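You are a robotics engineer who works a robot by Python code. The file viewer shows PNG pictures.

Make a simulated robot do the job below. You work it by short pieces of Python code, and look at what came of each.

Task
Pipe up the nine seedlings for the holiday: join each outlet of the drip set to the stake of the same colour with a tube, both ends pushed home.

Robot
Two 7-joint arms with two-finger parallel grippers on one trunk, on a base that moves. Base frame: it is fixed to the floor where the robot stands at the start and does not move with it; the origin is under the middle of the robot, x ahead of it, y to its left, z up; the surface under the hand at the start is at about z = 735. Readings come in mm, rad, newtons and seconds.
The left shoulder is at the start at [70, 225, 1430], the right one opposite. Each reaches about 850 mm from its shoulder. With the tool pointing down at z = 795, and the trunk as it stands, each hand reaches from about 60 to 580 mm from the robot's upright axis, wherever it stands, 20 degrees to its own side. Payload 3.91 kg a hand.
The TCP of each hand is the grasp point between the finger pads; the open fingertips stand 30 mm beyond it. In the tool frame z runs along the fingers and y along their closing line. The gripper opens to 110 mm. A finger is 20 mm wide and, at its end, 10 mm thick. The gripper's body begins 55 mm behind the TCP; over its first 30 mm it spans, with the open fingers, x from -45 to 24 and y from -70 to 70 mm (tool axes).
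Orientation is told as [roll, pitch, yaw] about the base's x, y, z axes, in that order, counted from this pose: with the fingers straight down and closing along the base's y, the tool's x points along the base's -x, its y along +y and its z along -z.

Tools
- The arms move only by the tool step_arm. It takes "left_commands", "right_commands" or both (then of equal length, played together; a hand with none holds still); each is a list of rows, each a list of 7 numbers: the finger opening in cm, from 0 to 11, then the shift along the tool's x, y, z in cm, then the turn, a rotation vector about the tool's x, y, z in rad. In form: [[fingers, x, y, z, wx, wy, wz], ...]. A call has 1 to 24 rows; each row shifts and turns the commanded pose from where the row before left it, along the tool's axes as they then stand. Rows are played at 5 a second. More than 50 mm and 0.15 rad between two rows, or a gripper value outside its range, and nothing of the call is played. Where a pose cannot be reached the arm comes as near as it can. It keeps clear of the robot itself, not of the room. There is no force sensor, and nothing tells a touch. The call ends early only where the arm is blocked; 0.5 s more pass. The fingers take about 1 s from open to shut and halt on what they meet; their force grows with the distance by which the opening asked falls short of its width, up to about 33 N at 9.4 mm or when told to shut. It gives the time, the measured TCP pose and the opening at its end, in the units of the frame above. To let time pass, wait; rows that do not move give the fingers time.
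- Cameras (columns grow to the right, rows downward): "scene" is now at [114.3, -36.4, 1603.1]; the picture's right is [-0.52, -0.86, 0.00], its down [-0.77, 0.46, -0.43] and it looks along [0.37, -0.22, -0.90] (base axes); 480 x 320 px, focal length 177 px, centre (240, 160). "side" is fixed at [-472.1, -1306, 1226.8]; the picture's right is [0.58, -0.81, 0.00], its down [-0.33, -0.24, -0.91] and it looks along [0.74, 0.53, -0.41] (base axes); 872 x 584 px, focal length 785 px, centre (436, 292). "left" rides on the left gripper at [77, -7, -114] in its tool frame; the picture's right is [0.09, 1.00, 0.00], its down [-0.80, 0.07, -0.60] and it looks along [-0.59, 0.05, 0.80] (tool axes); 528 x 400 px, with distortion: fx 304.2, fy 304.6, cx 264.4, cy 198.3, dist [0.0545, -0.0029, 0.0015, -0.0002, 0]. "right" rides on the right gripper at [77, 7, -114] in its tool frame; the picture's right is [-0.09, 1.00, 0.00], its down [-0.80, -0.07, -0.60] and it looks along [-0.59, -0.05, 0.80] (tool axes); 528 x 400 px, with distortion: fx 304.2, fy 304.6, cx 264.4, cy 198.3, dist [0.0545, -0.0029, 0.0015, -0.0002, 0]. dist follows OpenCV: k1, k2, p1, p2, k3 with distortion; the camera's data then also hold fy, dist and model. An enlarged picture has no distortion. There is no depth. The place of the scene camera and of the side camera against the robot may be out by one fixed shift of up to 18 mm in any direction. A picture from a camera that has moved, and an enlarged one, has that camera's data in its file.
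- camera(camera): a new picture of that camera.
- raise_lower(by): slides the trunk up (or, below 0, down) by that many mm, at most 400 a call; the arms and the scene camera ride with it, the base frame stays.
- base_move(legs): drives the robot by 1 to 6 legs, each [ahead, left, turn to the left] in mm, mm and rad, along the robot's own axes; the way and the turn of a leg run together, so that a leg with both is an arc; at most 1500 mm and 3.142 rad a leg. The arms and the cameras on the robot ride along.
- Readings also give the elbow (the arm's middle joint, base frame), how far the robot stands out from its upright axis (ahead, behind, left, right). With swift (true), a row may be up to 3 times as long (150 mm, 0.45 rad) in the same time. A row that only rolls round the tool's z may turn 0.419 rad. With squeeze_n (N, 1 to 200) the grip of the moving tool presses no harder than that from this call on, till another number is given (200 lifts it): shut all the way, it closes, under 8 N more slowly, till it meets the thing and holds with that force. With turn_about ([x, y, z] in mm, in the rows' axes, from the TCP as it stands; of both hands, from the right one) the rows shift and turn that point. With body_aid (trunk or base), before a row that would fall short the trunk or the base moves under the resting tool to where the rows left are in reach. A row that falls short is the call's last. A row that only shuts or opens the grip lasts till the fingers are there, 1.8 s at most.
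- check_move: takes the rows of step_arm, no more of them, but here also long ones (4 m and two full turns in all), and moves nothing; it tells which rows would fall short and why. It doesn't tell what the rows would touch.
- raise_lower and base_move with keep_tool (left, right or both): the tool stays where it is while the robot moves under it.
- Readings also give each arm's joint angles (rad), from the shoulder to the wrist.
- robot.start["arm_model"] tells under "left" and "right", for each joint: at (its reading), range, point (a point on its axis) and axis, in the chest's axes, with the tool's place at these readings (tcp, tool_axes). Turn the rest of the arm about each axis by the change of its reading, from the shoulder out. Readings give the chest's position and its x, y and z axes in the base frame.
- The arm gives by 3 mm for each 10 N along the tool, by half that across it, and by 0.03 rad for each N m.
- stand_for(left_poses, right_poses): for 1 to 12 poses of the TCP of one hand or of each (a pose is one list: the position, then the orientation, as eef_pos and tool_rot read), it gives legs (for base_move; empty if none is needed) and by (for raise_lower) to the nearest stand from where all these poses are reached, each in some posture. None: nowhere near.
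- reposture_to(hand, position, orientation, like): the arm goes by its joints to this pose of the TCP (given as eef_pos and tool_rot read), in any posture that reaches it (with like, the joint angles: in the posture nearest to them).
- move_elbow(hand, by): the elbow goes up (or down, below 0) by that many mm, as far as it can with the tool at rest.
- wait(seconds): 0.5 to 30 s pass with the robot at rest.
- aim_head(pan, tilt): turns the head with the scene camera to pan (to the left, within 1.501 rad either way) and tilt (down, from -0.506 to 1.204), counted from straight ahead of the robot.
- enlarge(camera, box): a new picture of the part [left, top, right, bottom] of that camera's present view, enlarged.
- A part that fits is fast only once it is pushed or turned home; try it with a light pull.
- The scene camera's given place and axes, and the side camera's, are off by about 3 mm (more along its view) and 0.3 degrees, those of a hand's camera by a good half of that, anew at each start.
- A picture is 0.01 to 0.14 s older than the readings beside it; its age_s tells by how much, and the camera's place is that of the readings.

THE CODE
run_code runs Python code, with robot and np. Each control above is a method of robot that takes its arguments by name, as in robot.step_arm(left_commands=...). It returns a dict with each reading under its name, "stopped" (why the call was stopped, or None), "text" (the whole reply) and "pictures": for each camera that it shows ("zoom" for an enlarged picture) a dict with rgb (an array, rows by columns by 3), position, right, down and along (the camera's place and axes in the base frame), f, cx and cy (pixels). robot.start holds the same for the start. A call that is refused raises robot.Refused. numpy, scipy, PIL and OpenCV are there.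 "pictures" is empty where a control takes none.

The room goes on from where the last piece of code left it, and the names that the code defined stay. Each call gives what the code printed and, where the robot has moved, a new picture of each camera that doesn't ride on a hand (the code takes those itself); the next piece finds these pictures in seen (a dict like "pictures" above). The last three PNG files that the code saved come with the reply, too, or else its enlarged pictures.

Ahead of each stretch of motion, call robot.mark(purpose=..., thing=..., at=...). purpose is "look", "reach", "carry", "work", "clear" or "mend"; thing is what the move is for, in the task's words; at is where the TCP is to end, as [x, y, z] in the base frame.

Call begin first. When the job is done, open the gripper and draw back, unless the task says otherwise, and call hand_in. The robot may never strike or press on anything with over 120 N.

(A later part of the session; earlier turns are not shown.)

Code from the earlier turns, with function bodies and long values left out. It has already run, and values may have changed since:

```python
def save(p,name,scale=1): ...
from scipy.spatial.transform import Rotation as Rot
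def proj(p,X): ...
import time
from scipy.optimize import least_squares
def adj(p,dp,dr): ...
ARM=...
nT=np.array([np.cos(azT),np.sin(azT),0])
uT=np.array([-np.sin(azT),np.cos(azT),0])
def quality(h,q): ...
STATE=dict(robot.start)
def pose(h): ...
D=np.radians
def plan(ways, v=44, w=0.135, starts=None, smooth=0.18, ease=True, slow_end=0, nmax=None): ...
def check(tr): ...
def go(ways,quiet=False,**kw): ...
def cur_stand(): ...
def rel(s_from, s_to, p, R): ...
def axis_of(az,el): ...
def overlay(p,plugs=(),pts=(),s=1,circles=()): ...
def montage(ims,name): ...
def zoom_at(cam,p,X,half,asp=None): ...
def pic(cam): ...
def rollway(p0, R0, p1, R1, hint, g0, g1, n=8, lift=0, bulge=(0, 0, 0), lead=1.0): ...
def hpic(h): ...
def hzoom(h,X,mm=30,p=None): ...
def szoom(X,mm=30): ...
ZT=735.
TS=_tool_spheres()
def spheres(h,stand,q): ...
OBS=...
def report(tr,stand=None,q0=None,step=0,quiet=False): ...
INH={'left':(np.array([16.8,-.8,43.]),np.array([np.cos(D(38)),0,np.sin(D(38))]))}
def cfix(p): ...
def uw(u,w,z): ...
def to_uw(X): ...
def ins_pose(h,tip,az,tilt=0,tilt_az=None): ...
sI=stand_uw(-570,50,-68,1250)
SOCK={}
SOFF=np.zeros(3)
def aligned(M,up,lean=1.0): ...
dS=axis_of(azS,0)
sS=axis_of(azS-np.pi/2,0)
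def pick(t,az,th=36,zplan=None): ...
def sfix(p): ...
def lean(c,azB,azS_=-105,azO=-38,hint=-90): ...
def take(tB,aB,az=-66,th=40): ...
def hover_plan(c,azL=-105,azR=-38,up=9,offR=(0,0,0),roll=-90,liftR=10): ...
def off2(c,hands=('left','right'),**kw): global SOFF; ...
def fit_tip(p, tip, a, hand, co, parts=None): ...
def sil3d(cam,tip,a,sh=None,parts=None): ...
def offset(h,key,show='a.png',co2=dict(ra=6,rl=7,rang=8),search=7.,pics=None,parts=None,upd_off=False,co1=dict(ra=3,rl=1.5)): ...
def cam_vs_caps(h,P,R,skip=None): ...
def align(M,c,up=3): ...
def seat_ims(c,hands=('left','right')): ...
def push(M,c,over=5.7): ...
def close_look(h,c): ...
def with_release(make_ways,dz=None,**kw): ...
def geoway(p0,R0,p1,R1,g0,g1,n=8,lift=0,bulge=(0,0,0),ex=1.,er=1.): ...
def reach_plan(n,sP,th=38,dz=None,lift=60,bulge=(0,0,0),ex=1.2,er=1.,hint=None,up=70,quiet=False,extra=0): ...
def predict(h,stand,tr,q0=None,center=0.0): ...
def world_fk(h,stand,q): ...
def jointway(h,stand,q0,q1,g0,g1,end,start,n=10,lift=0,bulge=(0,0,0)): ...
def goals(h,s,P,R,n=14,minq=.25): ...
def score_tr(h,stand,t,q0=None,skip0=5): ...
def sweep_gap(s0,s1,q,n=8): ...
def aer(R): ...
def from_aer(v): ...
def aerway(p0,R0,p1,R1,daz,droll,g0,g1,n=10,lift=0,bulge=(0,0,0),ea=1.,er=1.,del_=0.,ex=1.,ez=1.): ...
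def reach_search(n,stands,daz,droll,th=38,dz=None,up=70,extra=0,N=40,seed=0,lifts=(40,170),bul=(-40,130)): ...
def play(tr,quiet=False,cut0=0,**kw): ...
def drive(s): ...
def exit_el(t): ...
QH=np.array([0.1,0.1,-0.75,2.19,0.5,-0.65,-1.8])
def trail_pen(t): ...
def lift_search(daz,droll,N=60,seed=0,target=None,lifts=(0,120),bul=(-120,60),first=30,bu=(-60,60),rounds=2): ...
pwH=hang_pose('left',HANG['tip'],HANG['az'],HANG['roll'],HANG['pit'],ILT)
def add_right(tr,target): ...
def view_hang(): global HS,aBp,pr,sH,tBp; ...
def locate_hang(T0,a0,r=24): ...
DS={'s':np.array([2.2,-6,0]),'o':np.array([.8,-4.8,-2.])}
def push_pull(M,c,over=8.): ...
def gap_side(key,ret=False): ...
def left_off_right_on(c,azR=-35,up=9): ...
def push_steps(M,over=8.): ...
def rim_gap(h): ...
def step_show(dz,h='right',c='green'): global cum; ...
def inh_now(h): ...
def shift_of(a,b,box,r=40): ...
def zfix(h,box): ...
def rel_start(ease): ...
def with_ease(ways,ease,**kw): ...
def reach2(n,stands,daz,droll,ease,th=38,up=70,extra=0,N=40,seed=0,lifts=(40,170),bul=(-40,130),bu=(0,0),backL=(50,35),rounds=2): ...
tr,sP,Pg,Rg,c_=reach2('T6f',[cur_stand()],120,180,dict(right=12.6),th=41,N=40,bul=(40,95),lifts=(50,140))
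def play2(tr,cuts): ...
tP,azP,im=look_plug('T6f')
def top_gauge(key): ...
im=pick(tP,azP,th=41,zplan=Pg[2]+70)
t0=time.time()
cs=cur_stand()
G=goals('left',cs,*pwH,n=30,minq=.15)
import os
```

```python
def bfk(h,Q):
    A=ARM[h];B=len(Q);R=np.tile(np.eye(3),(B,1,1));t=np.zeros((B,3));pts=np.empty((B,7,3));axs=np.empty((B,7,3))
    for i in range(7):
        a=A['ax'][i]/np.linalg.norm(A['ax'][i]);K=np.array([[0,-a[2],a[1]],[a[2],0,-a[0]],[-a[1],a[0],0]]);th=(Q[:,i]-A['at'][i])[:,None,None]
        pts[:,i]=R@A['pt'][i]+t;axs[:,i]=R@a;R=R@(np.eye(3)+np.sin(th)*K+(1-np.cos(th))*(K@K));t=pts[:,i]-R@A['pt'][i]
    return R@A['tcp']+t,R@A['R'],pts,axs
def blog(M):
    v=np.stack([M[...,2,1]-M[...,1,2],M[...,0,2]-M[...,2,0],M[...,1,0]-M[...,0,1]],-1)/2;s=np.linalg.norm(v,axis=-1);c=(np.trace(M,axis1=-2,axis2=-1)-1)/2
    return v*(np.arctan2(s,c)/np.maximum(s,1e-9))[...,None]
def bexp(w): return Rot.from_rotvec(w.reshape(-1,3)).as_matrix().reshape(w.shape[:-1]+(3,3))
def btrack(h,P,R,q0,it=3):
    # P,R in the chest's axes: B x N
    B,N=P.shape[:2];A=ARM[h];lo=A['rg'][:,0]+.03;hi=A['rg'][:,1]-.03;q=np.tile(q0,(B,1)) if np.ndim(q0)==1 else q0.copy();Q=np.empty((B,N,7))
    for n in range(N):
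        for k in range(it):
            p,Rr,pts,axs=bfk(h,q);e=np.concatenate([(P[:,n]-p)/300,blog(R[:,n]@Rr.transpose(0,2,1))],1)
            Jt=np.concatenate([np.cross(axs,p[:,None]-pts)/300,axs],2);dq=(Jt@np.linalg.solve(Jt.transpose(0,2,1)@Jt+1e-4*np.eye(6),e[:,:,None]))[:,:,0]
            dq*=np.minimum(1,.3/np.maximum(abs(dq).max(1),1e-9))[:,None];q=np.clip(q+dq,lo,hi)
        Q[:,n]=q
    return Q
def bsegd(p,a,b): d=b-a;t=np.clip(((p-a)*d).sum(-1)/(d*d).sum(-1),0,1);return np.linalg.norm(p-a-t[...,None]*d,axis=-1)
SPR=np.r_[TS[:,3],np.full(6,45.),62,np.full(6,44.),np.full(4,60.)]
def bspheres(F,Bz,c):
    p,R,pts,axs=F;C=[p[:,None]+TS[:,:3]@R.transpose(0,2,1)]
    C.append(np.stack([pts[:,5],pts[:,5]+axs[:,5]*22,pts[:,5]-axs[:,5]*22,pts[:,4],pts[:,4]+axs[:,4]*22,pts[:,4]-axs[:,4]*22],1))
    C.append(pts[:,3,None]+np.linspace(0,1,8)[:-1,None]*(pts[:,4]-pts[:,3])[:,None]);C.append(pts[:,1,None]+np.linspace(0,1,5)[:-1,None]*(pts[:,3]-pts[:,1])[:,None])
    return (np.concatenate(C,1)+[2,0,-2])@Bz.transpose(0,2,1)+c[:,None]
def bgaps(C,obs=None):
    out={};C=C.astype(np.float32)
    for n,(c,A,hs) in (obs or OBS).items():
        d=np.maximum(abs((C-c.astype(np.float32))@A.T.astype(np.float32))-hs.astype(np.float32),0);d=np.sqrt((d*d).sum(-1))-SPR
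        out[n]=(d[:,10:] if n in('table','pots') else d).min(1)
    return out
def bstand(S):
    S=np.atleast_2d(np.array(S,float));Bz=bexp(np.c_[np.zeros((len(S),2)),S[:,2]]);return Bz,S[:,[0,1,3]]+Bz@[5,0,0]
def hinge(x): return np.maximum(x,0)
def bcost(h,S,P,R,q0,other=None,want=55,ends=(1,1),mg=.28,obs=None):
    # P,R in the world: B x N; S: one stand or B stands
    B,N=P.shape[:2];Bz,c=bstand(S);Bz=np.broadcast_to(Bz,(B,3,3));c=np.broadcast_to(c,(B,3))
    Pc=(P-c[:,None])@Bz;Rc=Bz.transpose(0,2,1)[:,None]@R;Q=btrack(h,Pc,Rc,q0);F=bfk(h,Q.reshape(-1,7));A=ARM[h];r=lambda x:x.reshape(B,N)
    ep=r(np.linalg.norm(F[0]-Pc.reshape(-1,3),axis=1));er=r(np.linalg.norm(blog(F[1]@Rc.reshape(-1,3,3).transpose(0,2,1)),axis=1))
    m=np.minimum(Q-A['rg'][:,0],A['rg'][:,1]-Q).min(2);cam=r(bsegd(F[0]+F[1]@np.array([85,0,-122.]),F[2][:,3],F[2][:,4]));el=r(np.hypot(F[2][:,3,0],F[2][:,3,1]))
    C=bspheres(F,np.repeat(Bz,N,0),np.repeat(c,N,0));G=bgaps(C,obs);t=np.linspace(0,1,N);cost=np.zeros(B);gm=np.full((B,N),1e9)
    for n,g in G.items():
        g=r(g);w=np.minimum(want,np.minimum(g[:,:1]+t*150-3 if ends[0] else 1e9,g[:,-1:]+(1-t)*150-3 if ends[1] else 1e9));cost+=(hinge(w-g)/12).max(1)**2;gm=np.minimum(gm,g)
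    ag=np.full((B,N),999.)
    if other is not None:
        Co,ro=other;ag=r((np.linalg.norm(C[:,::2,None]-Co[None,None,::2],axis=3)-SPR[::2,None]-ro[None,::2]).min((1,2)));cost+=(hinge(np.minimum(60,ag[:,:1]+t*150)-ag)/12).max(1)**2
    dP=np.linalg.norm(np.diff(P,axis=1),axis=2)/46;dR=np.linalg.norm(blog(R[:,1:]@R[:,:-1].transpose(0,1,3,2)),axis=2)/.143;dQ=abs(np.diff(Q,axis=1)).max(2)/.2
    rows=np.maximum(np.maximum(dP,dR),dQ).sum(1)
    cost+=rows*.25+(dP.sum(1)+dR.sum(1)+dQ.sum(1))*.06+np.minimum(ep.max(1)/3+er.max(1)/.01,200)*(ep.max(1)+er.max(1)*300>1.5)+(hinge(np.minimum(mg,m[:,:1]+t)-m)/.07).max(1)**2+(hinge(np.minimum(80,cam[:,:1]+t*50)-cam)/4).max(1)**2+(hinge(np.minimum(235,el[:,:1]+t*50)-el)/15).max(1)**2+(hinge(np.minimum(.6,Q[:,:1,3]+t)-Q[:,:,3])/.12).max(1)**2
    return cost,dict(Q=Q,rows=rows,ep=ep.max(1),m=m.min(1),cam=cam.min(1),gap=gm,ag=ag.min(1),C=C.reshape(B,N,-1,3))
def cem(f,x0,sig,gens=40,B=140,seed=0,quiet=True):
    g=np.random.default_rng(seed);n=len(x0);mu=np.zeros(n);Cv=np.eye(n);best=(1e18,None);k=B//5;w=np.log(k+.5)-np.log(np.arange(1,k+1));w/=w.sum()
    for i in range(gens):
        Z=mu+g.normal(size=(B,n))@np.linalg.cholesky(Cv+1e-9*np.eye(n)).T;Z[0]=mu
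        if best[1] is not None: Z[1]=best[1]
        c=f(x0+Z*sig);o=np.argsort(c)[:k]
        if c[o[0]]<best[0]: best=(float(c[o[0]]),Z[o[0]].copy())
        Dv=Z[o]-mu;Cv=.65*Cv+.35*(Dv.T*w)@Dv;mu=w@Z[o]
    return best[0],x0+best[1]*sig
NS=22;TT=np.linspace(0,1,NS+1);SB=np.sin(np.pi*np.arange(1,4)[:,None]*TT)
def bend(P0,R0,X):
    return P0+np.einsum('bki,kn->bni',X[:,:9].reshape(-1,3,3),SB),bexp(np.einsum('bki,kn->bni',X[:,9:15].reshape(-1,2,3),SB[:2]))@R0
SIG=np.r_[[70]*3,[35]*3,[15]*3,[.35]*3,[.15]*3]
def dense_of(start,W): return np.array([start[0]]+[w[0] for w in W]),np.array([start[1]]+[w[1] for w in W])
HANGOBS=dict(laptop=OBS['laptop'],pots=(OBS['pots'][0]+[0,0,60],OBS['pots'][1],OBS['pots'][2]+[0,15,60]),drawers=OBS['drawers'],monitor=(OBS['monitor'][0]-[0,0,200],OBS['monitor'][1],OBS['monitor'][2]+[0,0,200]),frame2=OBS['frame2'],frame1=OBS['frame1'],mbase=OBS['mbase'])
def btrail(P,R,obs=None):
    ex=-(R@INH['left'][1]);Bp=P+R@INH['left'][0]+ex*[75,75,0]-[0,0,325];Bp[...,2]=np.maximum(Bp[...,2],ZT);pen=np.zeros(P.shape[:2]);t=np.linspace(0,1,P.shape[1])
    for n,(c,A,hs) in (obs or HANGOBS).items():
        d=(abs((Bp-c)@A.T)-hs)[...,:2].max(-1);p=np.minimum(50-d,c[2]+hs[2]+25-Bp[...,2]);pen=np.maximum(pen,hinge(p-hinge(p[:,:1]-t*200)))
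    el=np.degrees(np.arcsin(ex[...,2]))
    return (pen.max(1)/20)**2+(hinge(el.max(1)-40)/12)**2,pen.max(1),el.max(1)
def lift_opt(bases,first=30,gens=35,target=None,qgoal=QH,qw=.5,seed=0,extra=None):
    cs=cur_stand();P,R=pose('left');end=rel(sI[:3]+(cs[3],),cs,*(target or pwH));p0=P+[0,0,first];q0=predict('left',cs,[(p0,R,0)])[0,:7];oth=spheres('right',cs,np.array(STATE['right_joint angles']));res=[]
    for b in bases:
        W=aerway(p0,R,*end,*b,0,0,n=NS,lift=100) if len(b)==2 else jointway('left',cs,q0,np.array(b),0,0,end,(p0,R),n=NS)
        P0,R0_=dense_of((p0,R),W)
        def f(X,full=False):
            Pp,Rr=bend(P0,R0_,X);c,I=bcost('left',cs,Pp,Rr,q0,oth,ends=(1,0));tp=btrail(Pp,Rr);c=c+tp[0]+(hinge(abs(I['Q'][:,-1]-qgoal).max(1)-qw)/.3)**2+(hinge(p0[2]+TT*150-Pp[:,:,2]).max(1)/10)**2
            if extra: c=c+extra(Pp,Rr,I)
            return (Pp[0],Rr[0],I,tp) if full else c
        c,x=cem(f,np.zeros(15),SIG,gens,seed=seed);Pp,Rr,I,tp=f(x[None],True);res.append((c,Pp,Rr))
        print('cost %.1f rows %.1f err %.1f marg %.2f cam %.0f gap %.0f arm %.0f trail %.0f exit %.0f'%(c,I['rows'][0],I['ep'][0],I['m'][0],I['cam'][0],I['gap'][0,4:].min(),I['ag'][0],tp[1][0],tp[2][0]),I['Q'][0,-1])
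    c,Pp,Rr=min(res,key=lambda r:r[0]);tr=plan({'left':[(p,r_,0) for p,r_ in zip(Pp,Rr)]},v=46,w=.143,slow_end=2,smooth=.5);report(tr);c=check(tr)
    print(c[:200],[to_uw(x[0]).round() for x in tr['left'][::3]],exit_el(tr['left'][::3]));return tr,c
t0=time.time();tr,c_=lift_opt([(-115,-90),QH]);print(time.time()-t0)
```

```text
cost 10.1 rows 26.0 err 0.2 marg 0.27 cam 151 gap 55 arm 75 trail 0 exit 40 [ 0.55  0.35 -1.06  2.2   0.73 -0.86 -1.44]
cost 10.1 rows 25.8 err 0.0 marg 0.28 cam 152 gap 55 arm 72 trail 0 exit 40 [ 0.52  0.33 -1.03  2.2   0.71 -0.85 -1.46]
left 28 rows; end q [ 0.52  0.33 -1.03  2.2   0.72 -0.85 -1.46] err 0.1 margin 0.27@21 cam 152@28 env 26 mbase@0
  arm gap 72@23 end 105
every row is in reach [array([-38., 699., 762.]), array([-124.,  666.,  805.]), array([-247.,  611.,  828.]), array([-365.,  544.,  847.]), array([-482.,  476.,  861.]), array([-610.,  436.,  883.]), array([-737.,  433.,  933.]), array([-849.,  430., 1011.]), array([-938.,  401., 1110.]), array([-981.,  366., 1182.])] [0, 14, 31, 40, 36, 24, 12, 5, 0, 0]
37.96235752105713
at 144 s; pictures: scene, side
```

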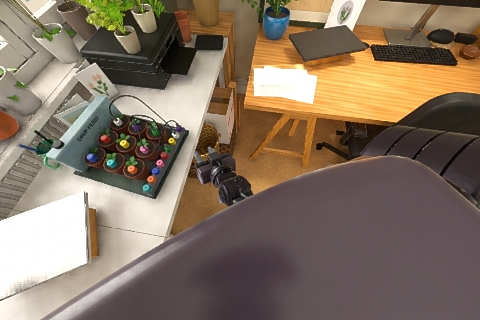

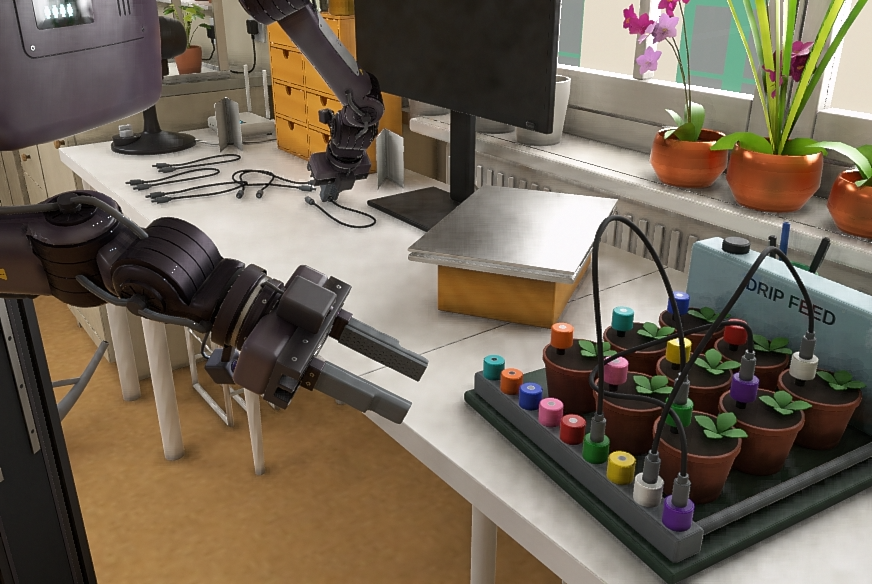

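```python
Amat=np.array([dS,sS,[0,0,1.]]);mo=SOCK['o','red']
HANGOBS['manifold']=(np.r_[mo[:2],765.],Amat,np.array([45,165,32.]))
print(to_uw(SOCK['o','teal']),to_uw(SOCK['o','purple']),to_uw(SOCK['s','orange']))
def rise(k=.9,zt=1090):
    def f(P,R,I):
        d=np.r_['1',np.zeros((len(P),1)),np.cumsum(np.linalg.norm(np.diff(P[:,:,:2],axis=1),axis=2),1)];return (hinge(np.minimum(zt,P[:,:1,2]+k*d)-P[:,:,2]).max(1)/25)**2
    return f
t0=time.time();tr,c_=lift_opt([(-115,-90),QH],extra=rise(),gens=45);print(time.time()-t0)
```

```text
[-811.74  470.81  795.  ] [-1088.74   436.12   795.  ] [-863.24  521.22  841.  ]
cost 12.7 rows 32.1 err 0.2 marg 0.26 cam 144 gap 55 arm 126 trail 5 exit 32 [ 0.67  0.42 -1.16  2.19  0.77 -0.9  -1.33]
cost 12.6 rows 30.8 err 0.5 marg 0.25 cam 149 gap 54 arm 115 trail 5 exit 45 [ 0.62  0.39 -1.11  2.19  0.75 -0.88 -1.38]
left 32 rows; end q [ 0.61  0.39 -1.11  2.19  0.75 -0.88 -1.38] err 0.1 margin 0.25@14 cam 149@31 env 26 mbase@0
  arm gap 107@32 end 107
every row is in reach [array([-38., 699., 762.]), array([-82., 707., 846.]), array([-152.,  714.,  926.]), array([-230.,  713., 1007.]), array([-316.,  699., 1085.]), array([-414.,  670., 1152.]), array([-530.,  619., 1196.]), array([-650.,  556., 1195.]), array([-768.,  495., 1160.]), array([-887.,  434., 1137.]), array([-969.,  379., 1172.])] [0, 14, 31, 43, 44, 34, 16, 1, -7, -6, -3]
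48.067362785339355
at 144 s; pictures: scene, side
```

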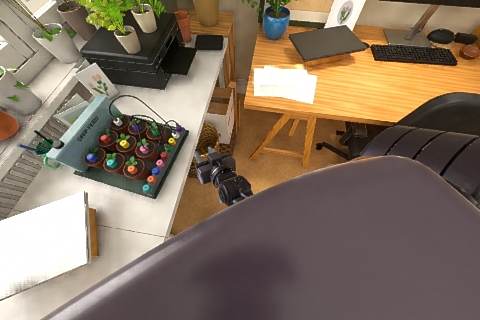

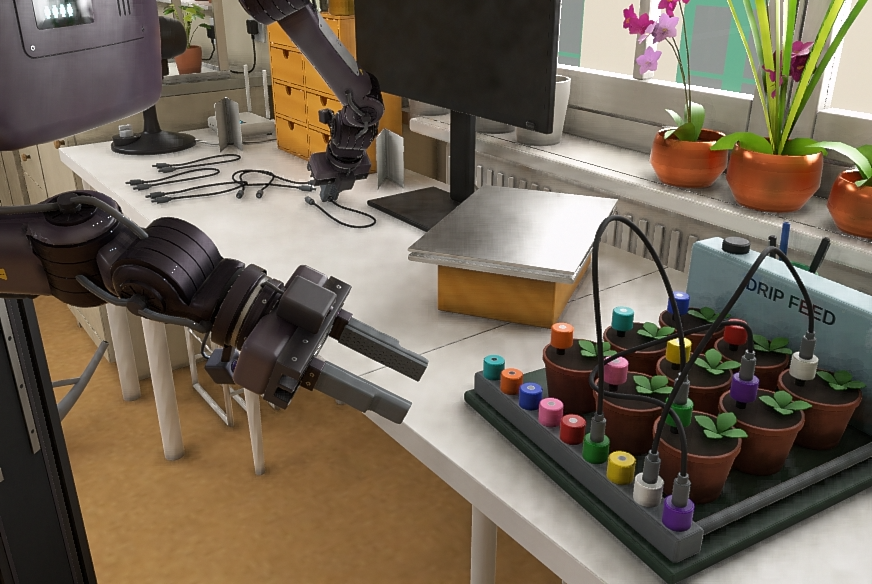

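```python
def btrail(P,R,obs=None):
    ex=-(R@INH['left'][1]);Bp=P+R@INH['left'][0]+ex*[75,75,0]-[0,0,325];Bp[...,2]=np.maximum(Bp[...,2],ZT);pen=np.zeros(P.shape[:2]);t=np.linspace(0,1,P.shape[1])
    for n,(c,A,hs) in (obs or HANGOBS).items():
        d=(abs((Bp-c)@A.T)-hs)[...,:2].max(-1);p=np.minimum(50-d,c[2]+hs[2]+25-Bp[...,2]);pen=np.maximum(pen,hinge(p-hinge(p[:,:1]-t*200)))
    el=np.degrees(np.arcsin(ex[...,2]))
    return (pen.max(1)/20)**2+(hinge(el.max(1)-27)/8)**2,pen.max(1),el.max(1)
t0=time.time();tr,c_=lift_opt([(-115,-90)],extra=rise(.9,1175),gens=55);print(time.time()-t0)
```

```text
cost 12.7 rows 32.2 err 0.0 marg 0.26 cam 145 gap 59 arm 125 trail 5 exit 27 [ 0.66  0.41 -1.15  2.19  0.77 -0.9  -1.34]
left 35 rows; end q [ 0.69  0.43 -1.17  2.19  0.78 -0.9  -1.32] err 0.1 margin 0.26@31 cam 144@32 env 26 mbase@0
  arm gap 109@35 end 109
every row is in reach [array([-38., 699., 762.]), array([-90., 712., 848.]), array([-161.,  729.,  927.]), array([-226.,  740., 1001.]), array([-296.,  745., 1074.]), array([-384.,  740., 1147.]), array([-496.,  722., 1219.]), array([-616.,  691., 1275.]), array([-737.,  643., 1309.]), array([-851.,  570., 1311.]), array([-934.,  473., 1268.]), array([-976.,  385., 1207.])] [0, 7, 18, 26, 26, 18, 6, -5, -14, -19, -14, -3]
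28.808202981948853
at 144 s; pictures: scene, side
```

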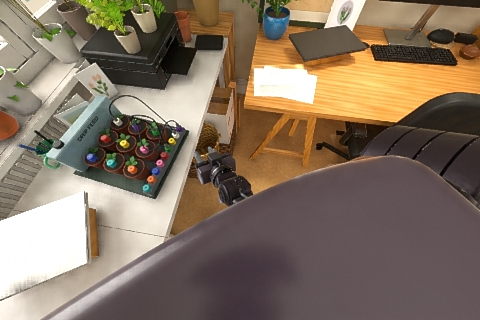

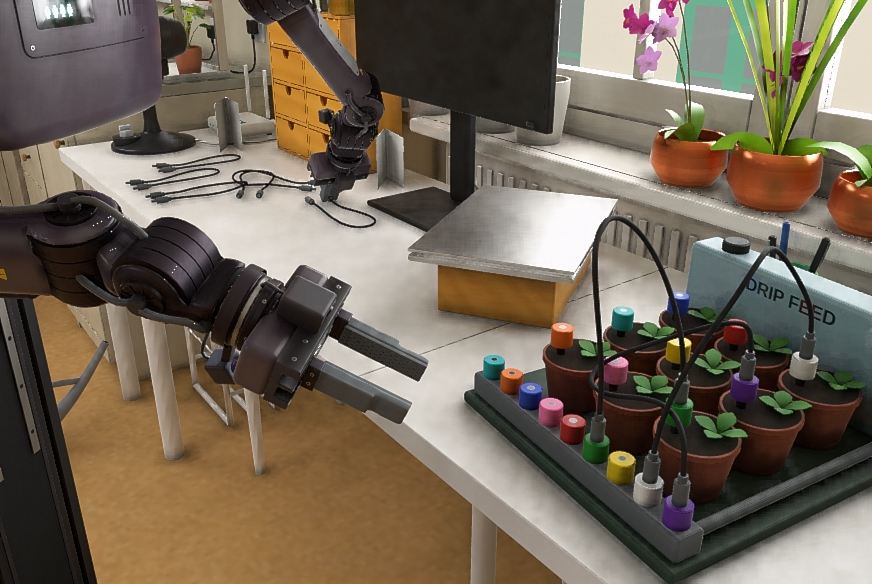

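```python
Auw=np.array([uT,nT,[0,0,1.]])
def set_loops(uleft,top=1030): HANGOBS['loops']=(uw((uleft-1110)/2,580,(top+735)/2),Auw,np.array([(uleft+1110)/2,145,(top-735)/2]))
set_loops(-960)
def rise(k=.9,zt=1170,zmax=1235):
    def f(P,R,I):
        d=np.r_['1',np.zeros((len(P),1)),np.cumsum(np.linalg.norm(np.diff(P[:,:,:2],axis=1),axis=2),1)];return (hinge(np.minimum(zt,P[:,:1,2]+k*d)-P[:,:,2]).max(1)/25)**2+(hinge(P[:,:,2].max(1)-zmax)/30)**2
    return f
t0=time.time();tr,c_=lift_opt([(-115,-90),QH],extra=rise(),gens=50,qw=.65);print(time.time()-t0)
```

```text
cost 14.5 rows 31.0 err 0.0 marg 0.26 cam 142 gap 55 arm 128 trail 20 exit 26 [ 0.79  0.48 -1.27  2.19  0.81 -0.94 -1.23]
cost 12.9 rows 32.8 err 0.0 marg 0.26 cam 143 gap 58 arm 127 trail 7 exit 28 [ 0.75  0.46 -1.23  2.19  0.8  -0.92 -1.27]
left 35 rows; end q [ 0.75  0.46 -1.23  2.19  0.8  -0.92 -1.27] err 0.1 margin 0.23@19 cam 143@34 env 26 mbase@0
  arm gap 111@35 end 111
every row is in reach [array([-38., 699., 762.]), array([-90., 725., 852.]), array([-142.,  736.,  945.]), array([-186.,  731., 1018.]), array([-242.,  715., 1077.]), array([-320.,  686., 1122.]), array([-430.,  643., 1156.]), array([-555.,  593., 1175.]), array([-679.,  540., 1184.]), array([-803.,  484., 1187.]), array([-923.,  420., 1190.]), array([-978.,  373., 1191.])] [0, 6, 18, 27, 28, 21, 7, -5, -14, -18, -14, -3]
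56.18629050254822
at 144 s; pictures: scene, side
```

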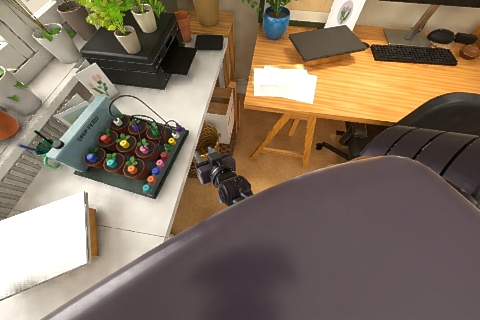

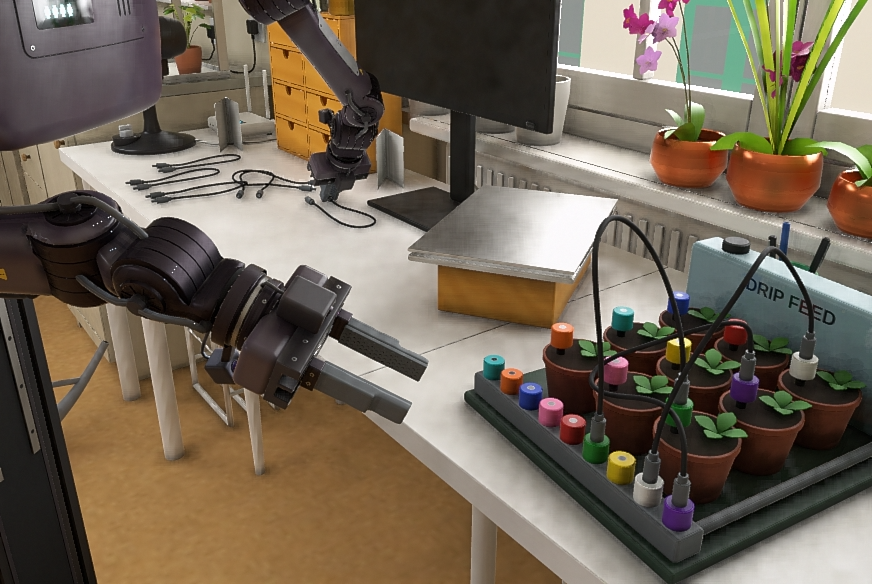

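```python
qe=report(tr,quiet=True)['left'];inh0=INH['left'];INH['left']=(np.array([16.9,.3,45.5]),np.array([np.cos(D(34)),0,np.sin(D(34))]))
Pl,Rl=ins_pose('left',SOCK['s','yellow']+DS['s']+[0,0,9],D(-105));WL=rollway(*pwH,Pl+[0,0,45]-axis_of(D(-105),0)*15,Rl,D(-90),0,0,n=7,bulge=uT*35)+[(Pl,Rl,0)]
t=plan({'left':WL},starts={'left':pwH+(0,)});o=report(t,q0={'left':qe,'right':STATE['right_joint angles']});INH['left']=inh0
if o['info']['left'][0]<1 and o['info']['left'][1]>.15:
    robot.mark(purpose='carry',thing='tube to the drip set',at=[float(v) for v in tr['left'][-1][0]]);play(tr);view_hang()
```

```text
left 15 rows; end q [ 0.44  0.71 -0.59  1.5  -0.59 -0.22  0.8 ] err 0.0 margin 0.22@4 cam 127@4 env 36 pots@15
  arm gap 106@0 end 235
left 35 rows; err [-1.69 -1.    0.1 ] w 11.6 q [ 0.87  0.52 -1.32  2.2   0.8  -0.95 -1.16]
at 153 s; pictures: scene, side, a.png
```

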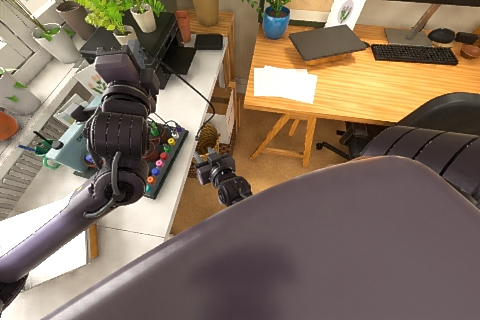

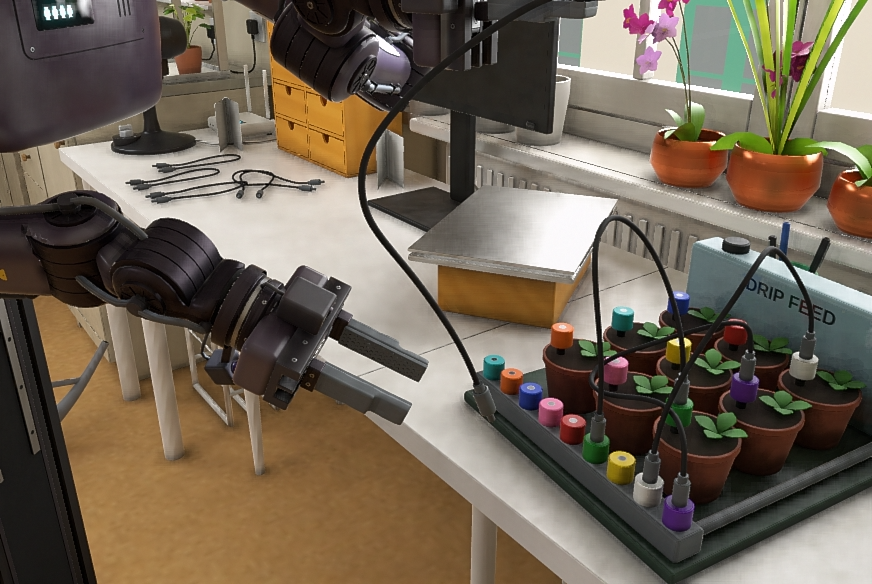

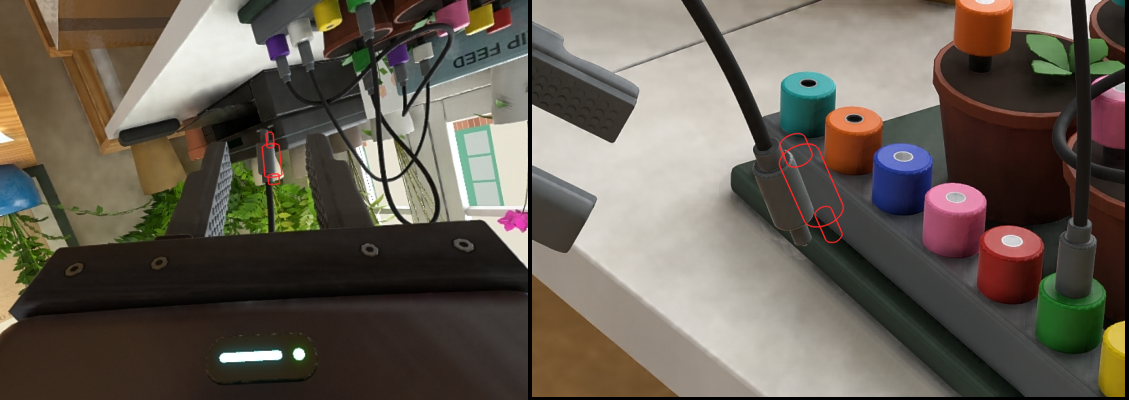

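```python
time.sleep(1.0);tB,aB=locate_hang(tBp,aBp)
for azB in(-90,-75,-60): print(lean('yellow',azB))
```

```text
coarse 0.89
coarse 0.79
(0.4, 1.9, 37.3)
B [-992.89  314.58  869.21] [-0.08  0.33 -0.94] miss [1.02 0.28 1.56] (((0.86, 0.08, 1.0), (0.85, 0.2, 0.98)), (None, 0.09, 1.0), (None, 0.13, 0.99), 62)
B [-992.85  314.56  869.19] [-0.08  0.32 -0.94] miss [1.01 0.27 1.55] (((0.96, 0.09, 1.0), (0.89, 0.14, 0.99)), (None, 0.09, 1.0), (None, 0.14, 0.99), 62)
moved 0.05
yellow azB -90: right -40..44 apex (  35, -18,z989)
yellow azB -75: right -40..39 apex (  18, -28,z991)
yellow azB -60: right -40..39 apex (  -0, -37,z989)
at 154 s; pictures: a.png
```

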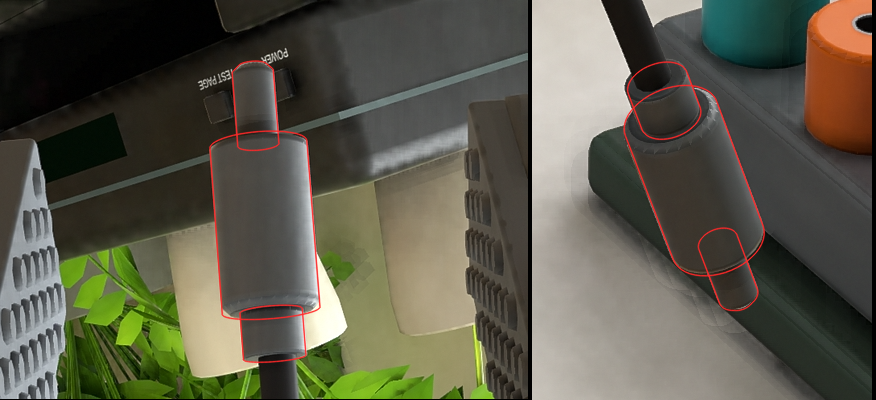

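```python
for c in ['purple','white','green','yellow','red','pink','blue','orange','teal']:
    o=SOCK['o','yellow'];print(c,'outlet s %.0f'%((SOCK['o',c]-o)@sS),'stake s %.0f d %.0f'%((SOCK['s',c]-o)@sS,(SOCK['s',c]-o)@dS))
Cc=SOCK['s','pink']+[0,0,40]+sS*40+dS*20
vs=sfix(szoom(Cc+SOFF,150));hp=hpic('right');vr=hzoom('right',Cc,150,p=hp);sc_=pic('scene');vc=cfix(zoom_at('scene',sc_,Cc,45))
save(vs,'a.png');montage([overlay(vr,s=1.6)[::-1,::-1],overlay(vc,s=2)],'b.png')
```

```text
purple outlet s 70 stake s 7 d 142
white outlet s 35 stake s 7 d 227
green outlet s -35 stake s 6 d 56
yellow outlet s 0 stake s -79 d 142
red outlet s -70 stake s -79 d 227
pink outlet s -105 stake s -79 d 56
blue outlet s -140 stake s -164 d 227
orange outlet s -174 stake s -164 d 57
teal outlet s -209 stake s -164 d 142
at 154 s; pictures: a.png, b.png
```

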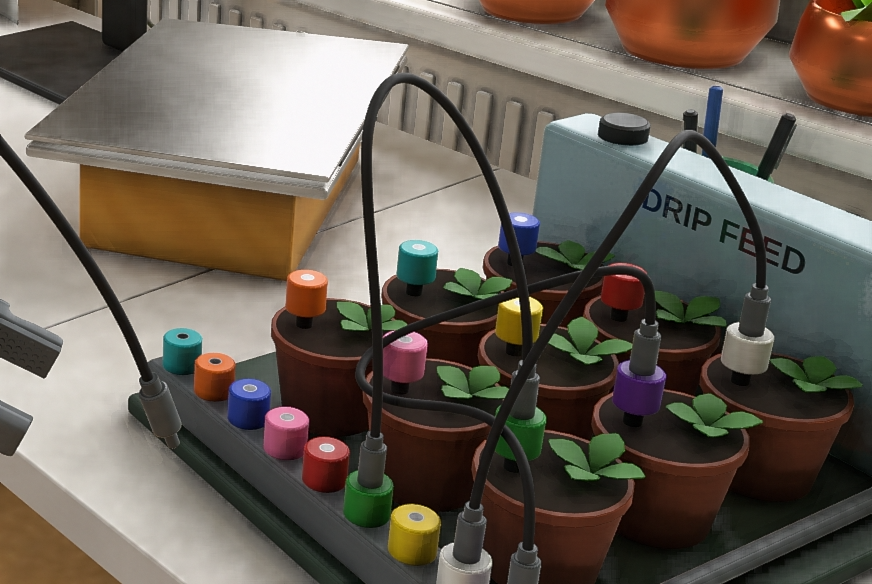

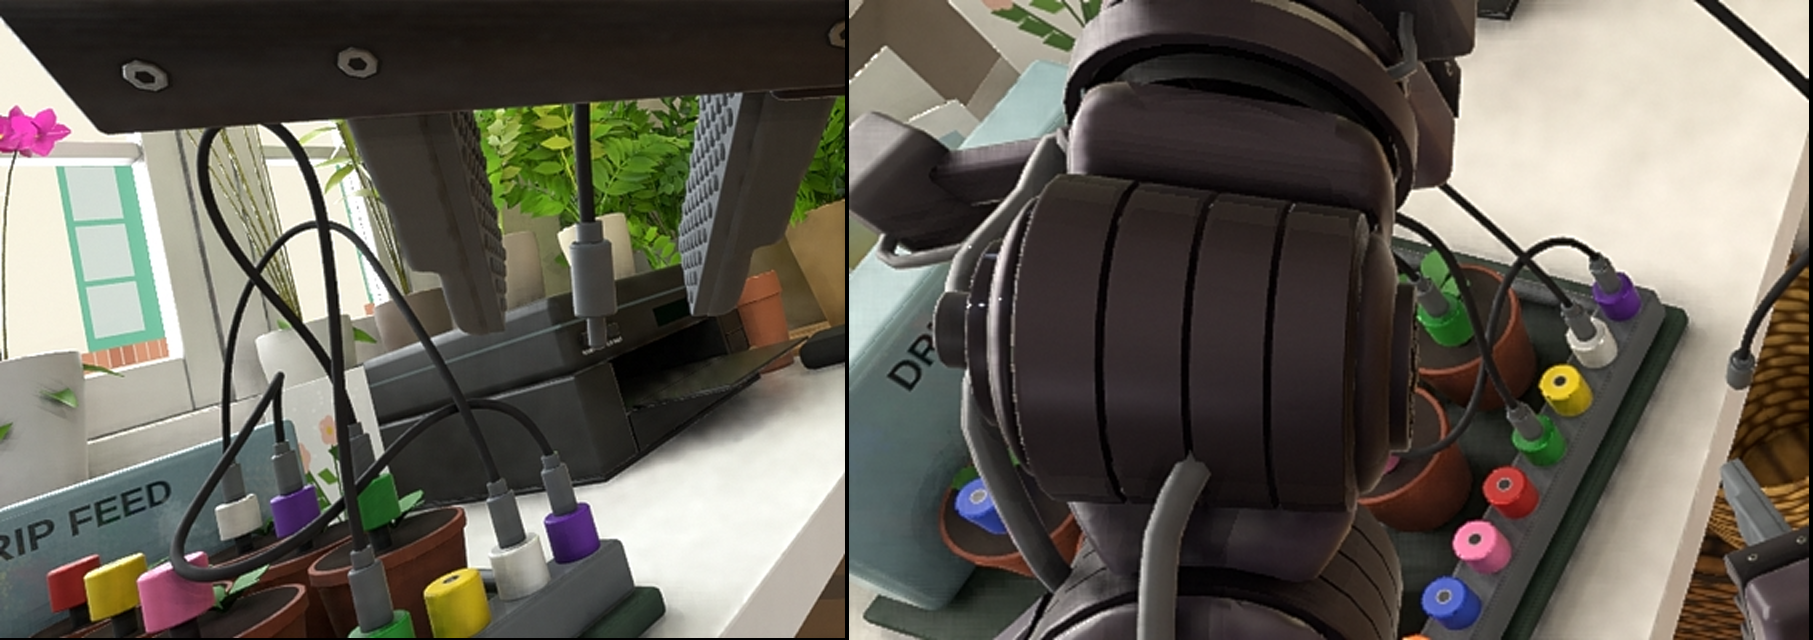

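```python
montage(take(tB,aB,-82),'a.png');print(STATE['right_gripper_width'])
INH['left']=(INH['left'][0],np.array([np.cos(D(35)),0,np.sin(D(35))]))
tr,q,c_=hover_plan('yellow',azL=-105,azR=-35,up=9)
o=SOCK['o','yellow']
def sdz(X): return np.array([(X-o)@sS,(X-o)@dS,X[2]]).round()
for a,b in zip(tr['left'],tr['right']): print(sdz(a[0]+a[1]@INH['left'][0]),sdz(b[0]+b[1]@INH['right'][0]))
print(cam_vs_caps('left',*tr['left'][-1][:2]))
```

```text
approach [-30.13   2.84  50.42]
right 7 rows; err [-2.63  1.17  3.63] w 11.3 q [-0.4  -0.12 -0.61  2.02  0.79 -0.37 -0.09]
in hand [19.89 -0.12 40.84] vs [19.29  0.   40.4 ] (0.85, 0.12, 0.99)
11.3
left 16 rows; end q [ 0.54  0.78 -0.76  1.5  -0.53 -0.18  0.9 ] err 0.0 margin 0.24@4 cam 126@4 env 36 pots@16
right 16 rows; end q [ 0.1  -0.07 -0.25  1.53 -0.3  -0.79 -0.03] err 0.0 margin 0.29@1 cam 122@12 env 74 pots@16
  arm gap 79@0 end 112
every row is in reach 289 289
[  12.  -54. 1191.] [ -11. -133.  871.]
[   4.  -46. 1179.] [ -10. -129.  870.]
[ -12.  -31. 1155.] [ -10. -120.  868.]
[ -27.  -15. 1131.] [  -9. -112.  865.]
[ -40.    0. 1107.] [  -7. -104.  862.]
[ -51.   16. 1083.] [ -6. -96. 859.]
[ -62.   31. 1060.] [ -5. -88. 855.]
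[ -70.   46. 1037.] [ -4. -80. 851.]
[ -77.   61. 1014.] [ -3. -71. 846.]
[-83.  76. 991.] [ -2. -63. 841.]
[-87.  92. 968.] [ -0. -55. 836.]
[-89. 107. 946.] [  1. -47. 830.]
[-90. 122. 924.] [  2. -39. 823.]
[-89. 138. 902.] [  3. -30. 816.]
[-83. 145. 877.] [  4. -15. 809.]
[-77. 146. 859.] [  4.  -3. 804.]
[-75. 147. 850.] [  4.   3. 802.]
(74.5, ('s', 'teal'))
at 157 s; pictures: scene, side, a.png
```

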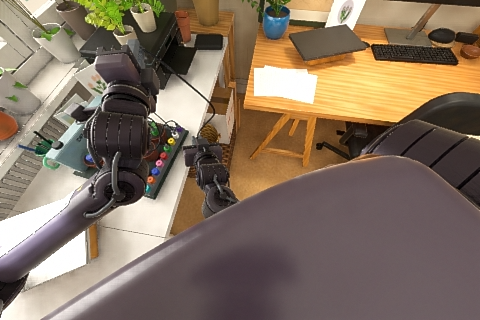

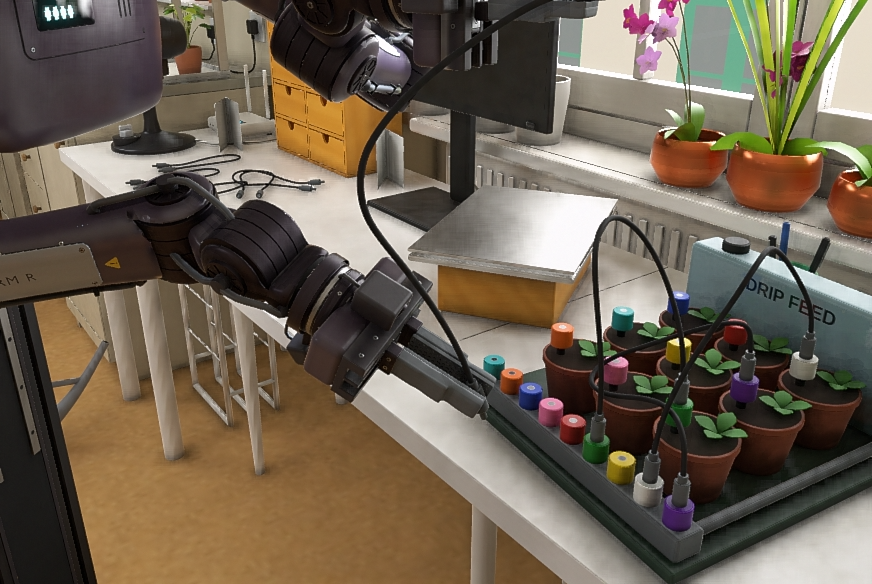

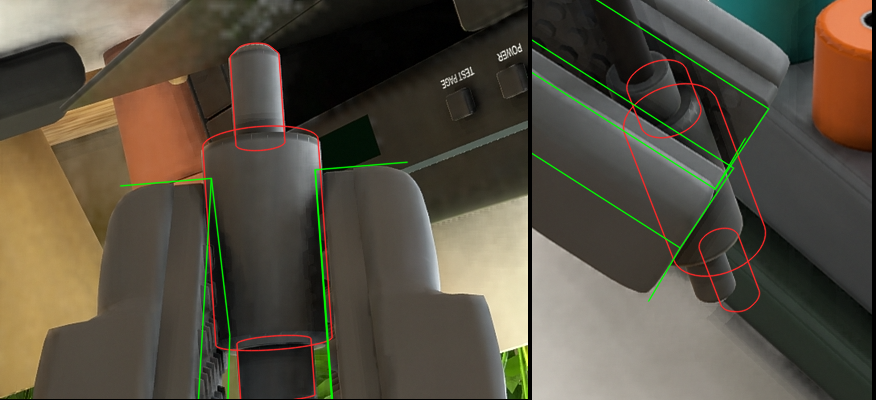

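```python
def curve3d(views,p0,p1,L=365,n=9,init=None):
    # views: (picture, rough pixel points on the tube); ends: plug backs, leaving upward
    def pts(x):
        K=np.r_[[p0,p0+[0,0,25]],x.reshape(-1,3),[p1+[0,0,25],p1]]
        from scipy.interpolate import BSpline
        k=len(K);return BSpline(np.r_[[0]*3,np.linspace(0,1,k-2),[1]*3],K,3)(np.linspace(0,1,160))
    def res(x):
        X=pts(x);r=[]
        for p,uv in views:
            U=proj(p,X);mm=p['f']/((X.mean(0)-p['position'])@p['along']);a,b=U[:-1],U[1:];d=b-a
            for w in np.array(uv,float):
                t=np.clip(((w-a)*d).sum(1)/((d*d).sum(1)+1e-9),0,1);r.append(np.linalg.norm(w-a-t[:,None]*d,axis=1).min()/mm)
        K=x.reshape(-1,3);return np.r_[r,(np.linalg.norm(np.diff(X,axis=0),axis=1).sum()-L)*.1,np.diff(np.r_[[p0+[0,0,25]],K,[p1+[0,0,25]]],2,axis=0).ravel()*.015]
    t=np.linspace(0,1,n-2)[1:-1,None];x0=(p0*(1-t)+p1*t+[0,0,1]*(25+np.sin(np.pi*t)*110)) if init is None else init
    s=least_squares(res,np.ravel(x0));X=pts(s.x);print('fit',round(float(np.abs(s.fun).max()),1),'L %.0f'%np.linalg.norm(np.diff(X,axis=0),axis=1).sum());return X
def ends_of(c): return SOCK['o',c]+[0,0,28],SOCK['s',c]+[0,0,28]
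H,W=vr['rgb'].shape[:2];fl=lambda L_:[((W*1.6-1-x)/1.6,(H*1.6-1-y)/1.6) for x,y in L_]
vs3=adj(vs,np.zeros(3),np.zeros(3))
LOOP={}
LOOP['green']=curve3d([(vs,[(376,400),(376,300),(371,200),(370,130),(383,90),(403,78),(440,98),(480,150),(508,220),(525,300)]),(vr,fl([(350,500),(335,350),(325,230),(305,160),(280,130),(225,128),(203,170),(225,230),(290,310),(335,380)]))],*ends_of('green'))
print([sdz(x) for x in LOOP['green'][::16]])
def loop_gap(h,t,stand=None,q0=None):
    stand=stand or cur_stand();Q=predict(h,stand,t,q0);out={}
    for c,X in LOOP.items():
        g=[]
        for q_,(P,R,_) in zip(Q,t):
            C,r=spheres(h,stand,q_[:7]);C=np.r_[C,[P+R@INH[h][0],P+R@(INH[h][0]-INH[h][1]*20)]];r=np.r_[r,3,7];g.append((np.linalg.norm(C[:,None]-X[None,::3],axis=2)-r[:,None]-2.7).min())
        out[c]=(round(float(min(g))),int(np.argmin(g)),round(float(g[-1])))
    return out
print(loop_gap('left',tr['left']),loop_gap('right',tr['right']))
```

```text
fit 3.2 L 370
[array([-35.,   0., 823.]), array([-26.,  -2., 849.]), array([-25.,  -4., 878.]), array([-45.,   0., 931.]), array([-58.,   6., 977.]), array([ -50.,   11., 1002.]), array([ -22.,   14., 1002.]), array([ -0.,  25., 977.]), array([  4.,  43., 938.]), array([  5.,  54., 903.])]
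{'green': (36, 8, 88)} {'green': (5, 16, 5)}
at 157 s; pictures: none, as the robot has not moved
```

```python
robot.mark(purpose='carry',thing='tube to the yellow stake and outlet',at=[float(v) for v in tr['left'][-1][0]]);play(tr);time.sleep(.5)
M=off2('yellow');save(szoom(SOCK['s','pink']+[0,0,60],150),'b.png')
```

```text
left 16 rows; err [-1.03  0.52 -2.7 ] w 11.6 q [ 0.53  0.8  -0.74  1.52 -0.53 -0.18  0.91]
right 16 rows; err [-1.32 -0.6   2.61] w 11.4 q [ 0.1  -0.08 -0.25  1.54 -0.3  -0.79 -0.03]
left ('s', 'yellow') to mouth [ 0.63 -2.45 -9.44] miss 0.13 lean [-0.32  0.05] inh [16.12  0.46 44.63] th 35.1 
   mouth-SOCK [ 1.12 -8.51 -0.81] side moved [ 0.02 -0.01  0.03] soff [-0.94  8.6   0.61] (None, 0.1, 0.94) (0.74, 0.08, 0.82) (1.0, 0.02, 0.22) (None, 0.04, -0.01)
right ('o', 'yellow') to mouth [  2.74  -1.15 -10.35] miss 0.14 lean [-0.99  1.14] inh [19.94 -0.05 40.81] th 38.4 
   mouth-SOCK [ 4.12 -4.73 -3.39] side moved [-0.01 -0.09 -0.06] soff [-1.37  5.6   1.09] (None, 0.06, 0.99) (1.0, 0.16, 1.0) (1.0, 0.03, 0.02) (None, 0.03, 0.06)
at 161 s; pictures: scene, side, a.png, b.png
```

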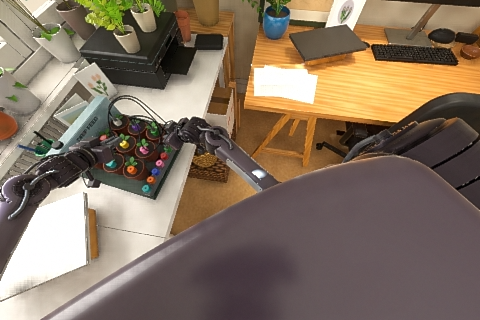

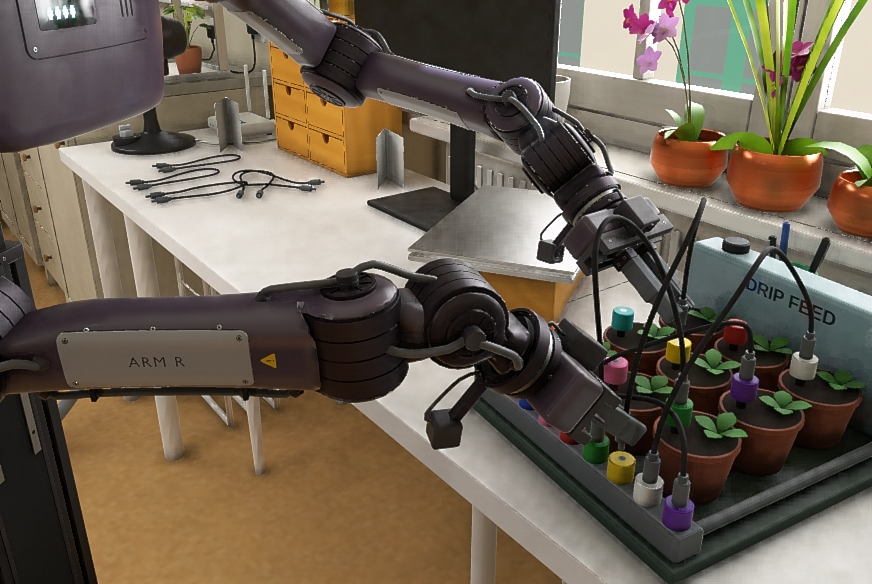

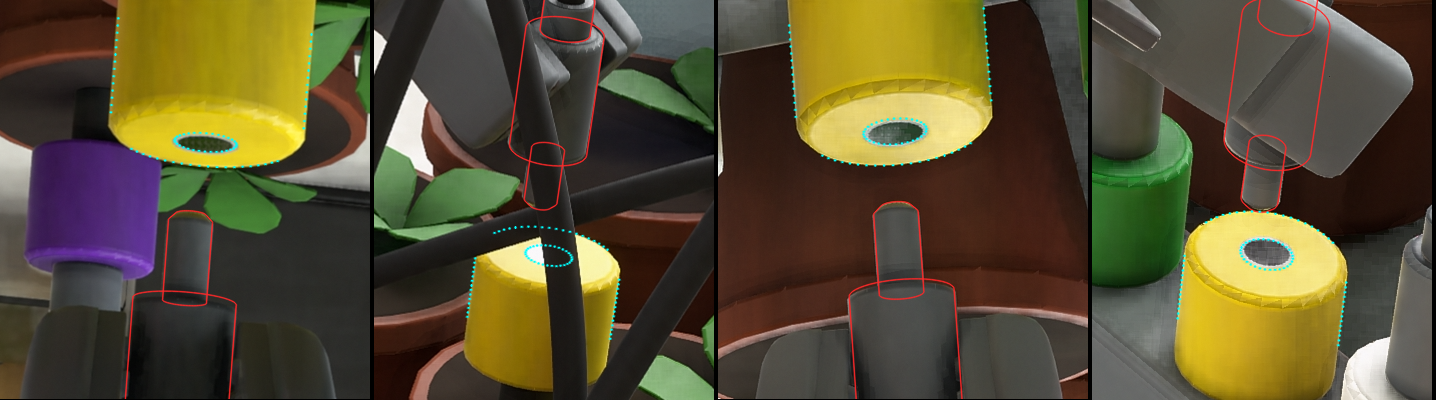

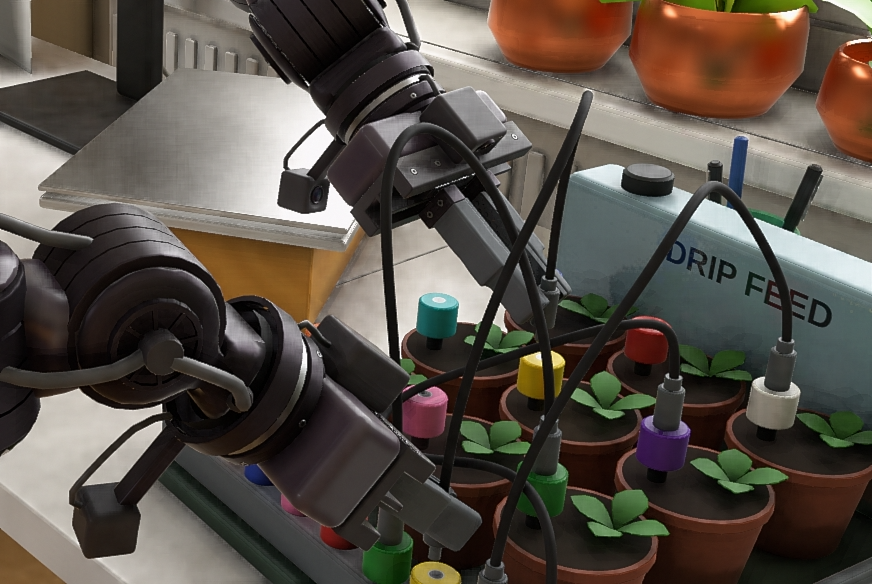

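```python
def align(M,c,up=3):
    robot.mark(purpose='carry',thing='tube to the %s stake and outlet'%c,at=[float(v) for v in aligned(next(iter(M.values())),up)[0]])
    go({h:[aligned(m,up)+(0,)] for h,m in M.items()},v=8,w=.06,quiet=True);time.sleep(.3)
    return off2(c,tuple(M))
M=align(M,'yellow')
```

```text
left ('s', 'yellow') to mouth [ 0.23  0.1  -3.91] miss 0.13 lean [-0.13  0.76] inh [16.09  0.53 44.59] th 34.2 
   mouth-SOCK [ 1.38 -9.97 -2.07] side moved [ 0.   -0.03 -0.01] soff [-1.07 10.09  1.76] (None, 0.04, 0.93) (0.77, 0.24, 0.84) (0.99, 0.04, 0.25) (None, 0.03, -0.01)
right ('o', 'yellow') to mouth [ 0.   -0.14 -2.4 ] miss 0.02 lean [-0.22 -0.32] inh [19.71 -0.07 40.73] th 38.4 
   mouth-SOCK [ 2.17 -5.85 -2.15] side moved [-0.01 -0.09 -0.05] soff [-1.61  5.96  1.64] (None, 0.04, 0.87) (0.97, 0.07, 0.96) (0.92, 0.04, 0.14) (None, 0.03, 0.05)
at 162 s; pictures: scene, side, a.png
```

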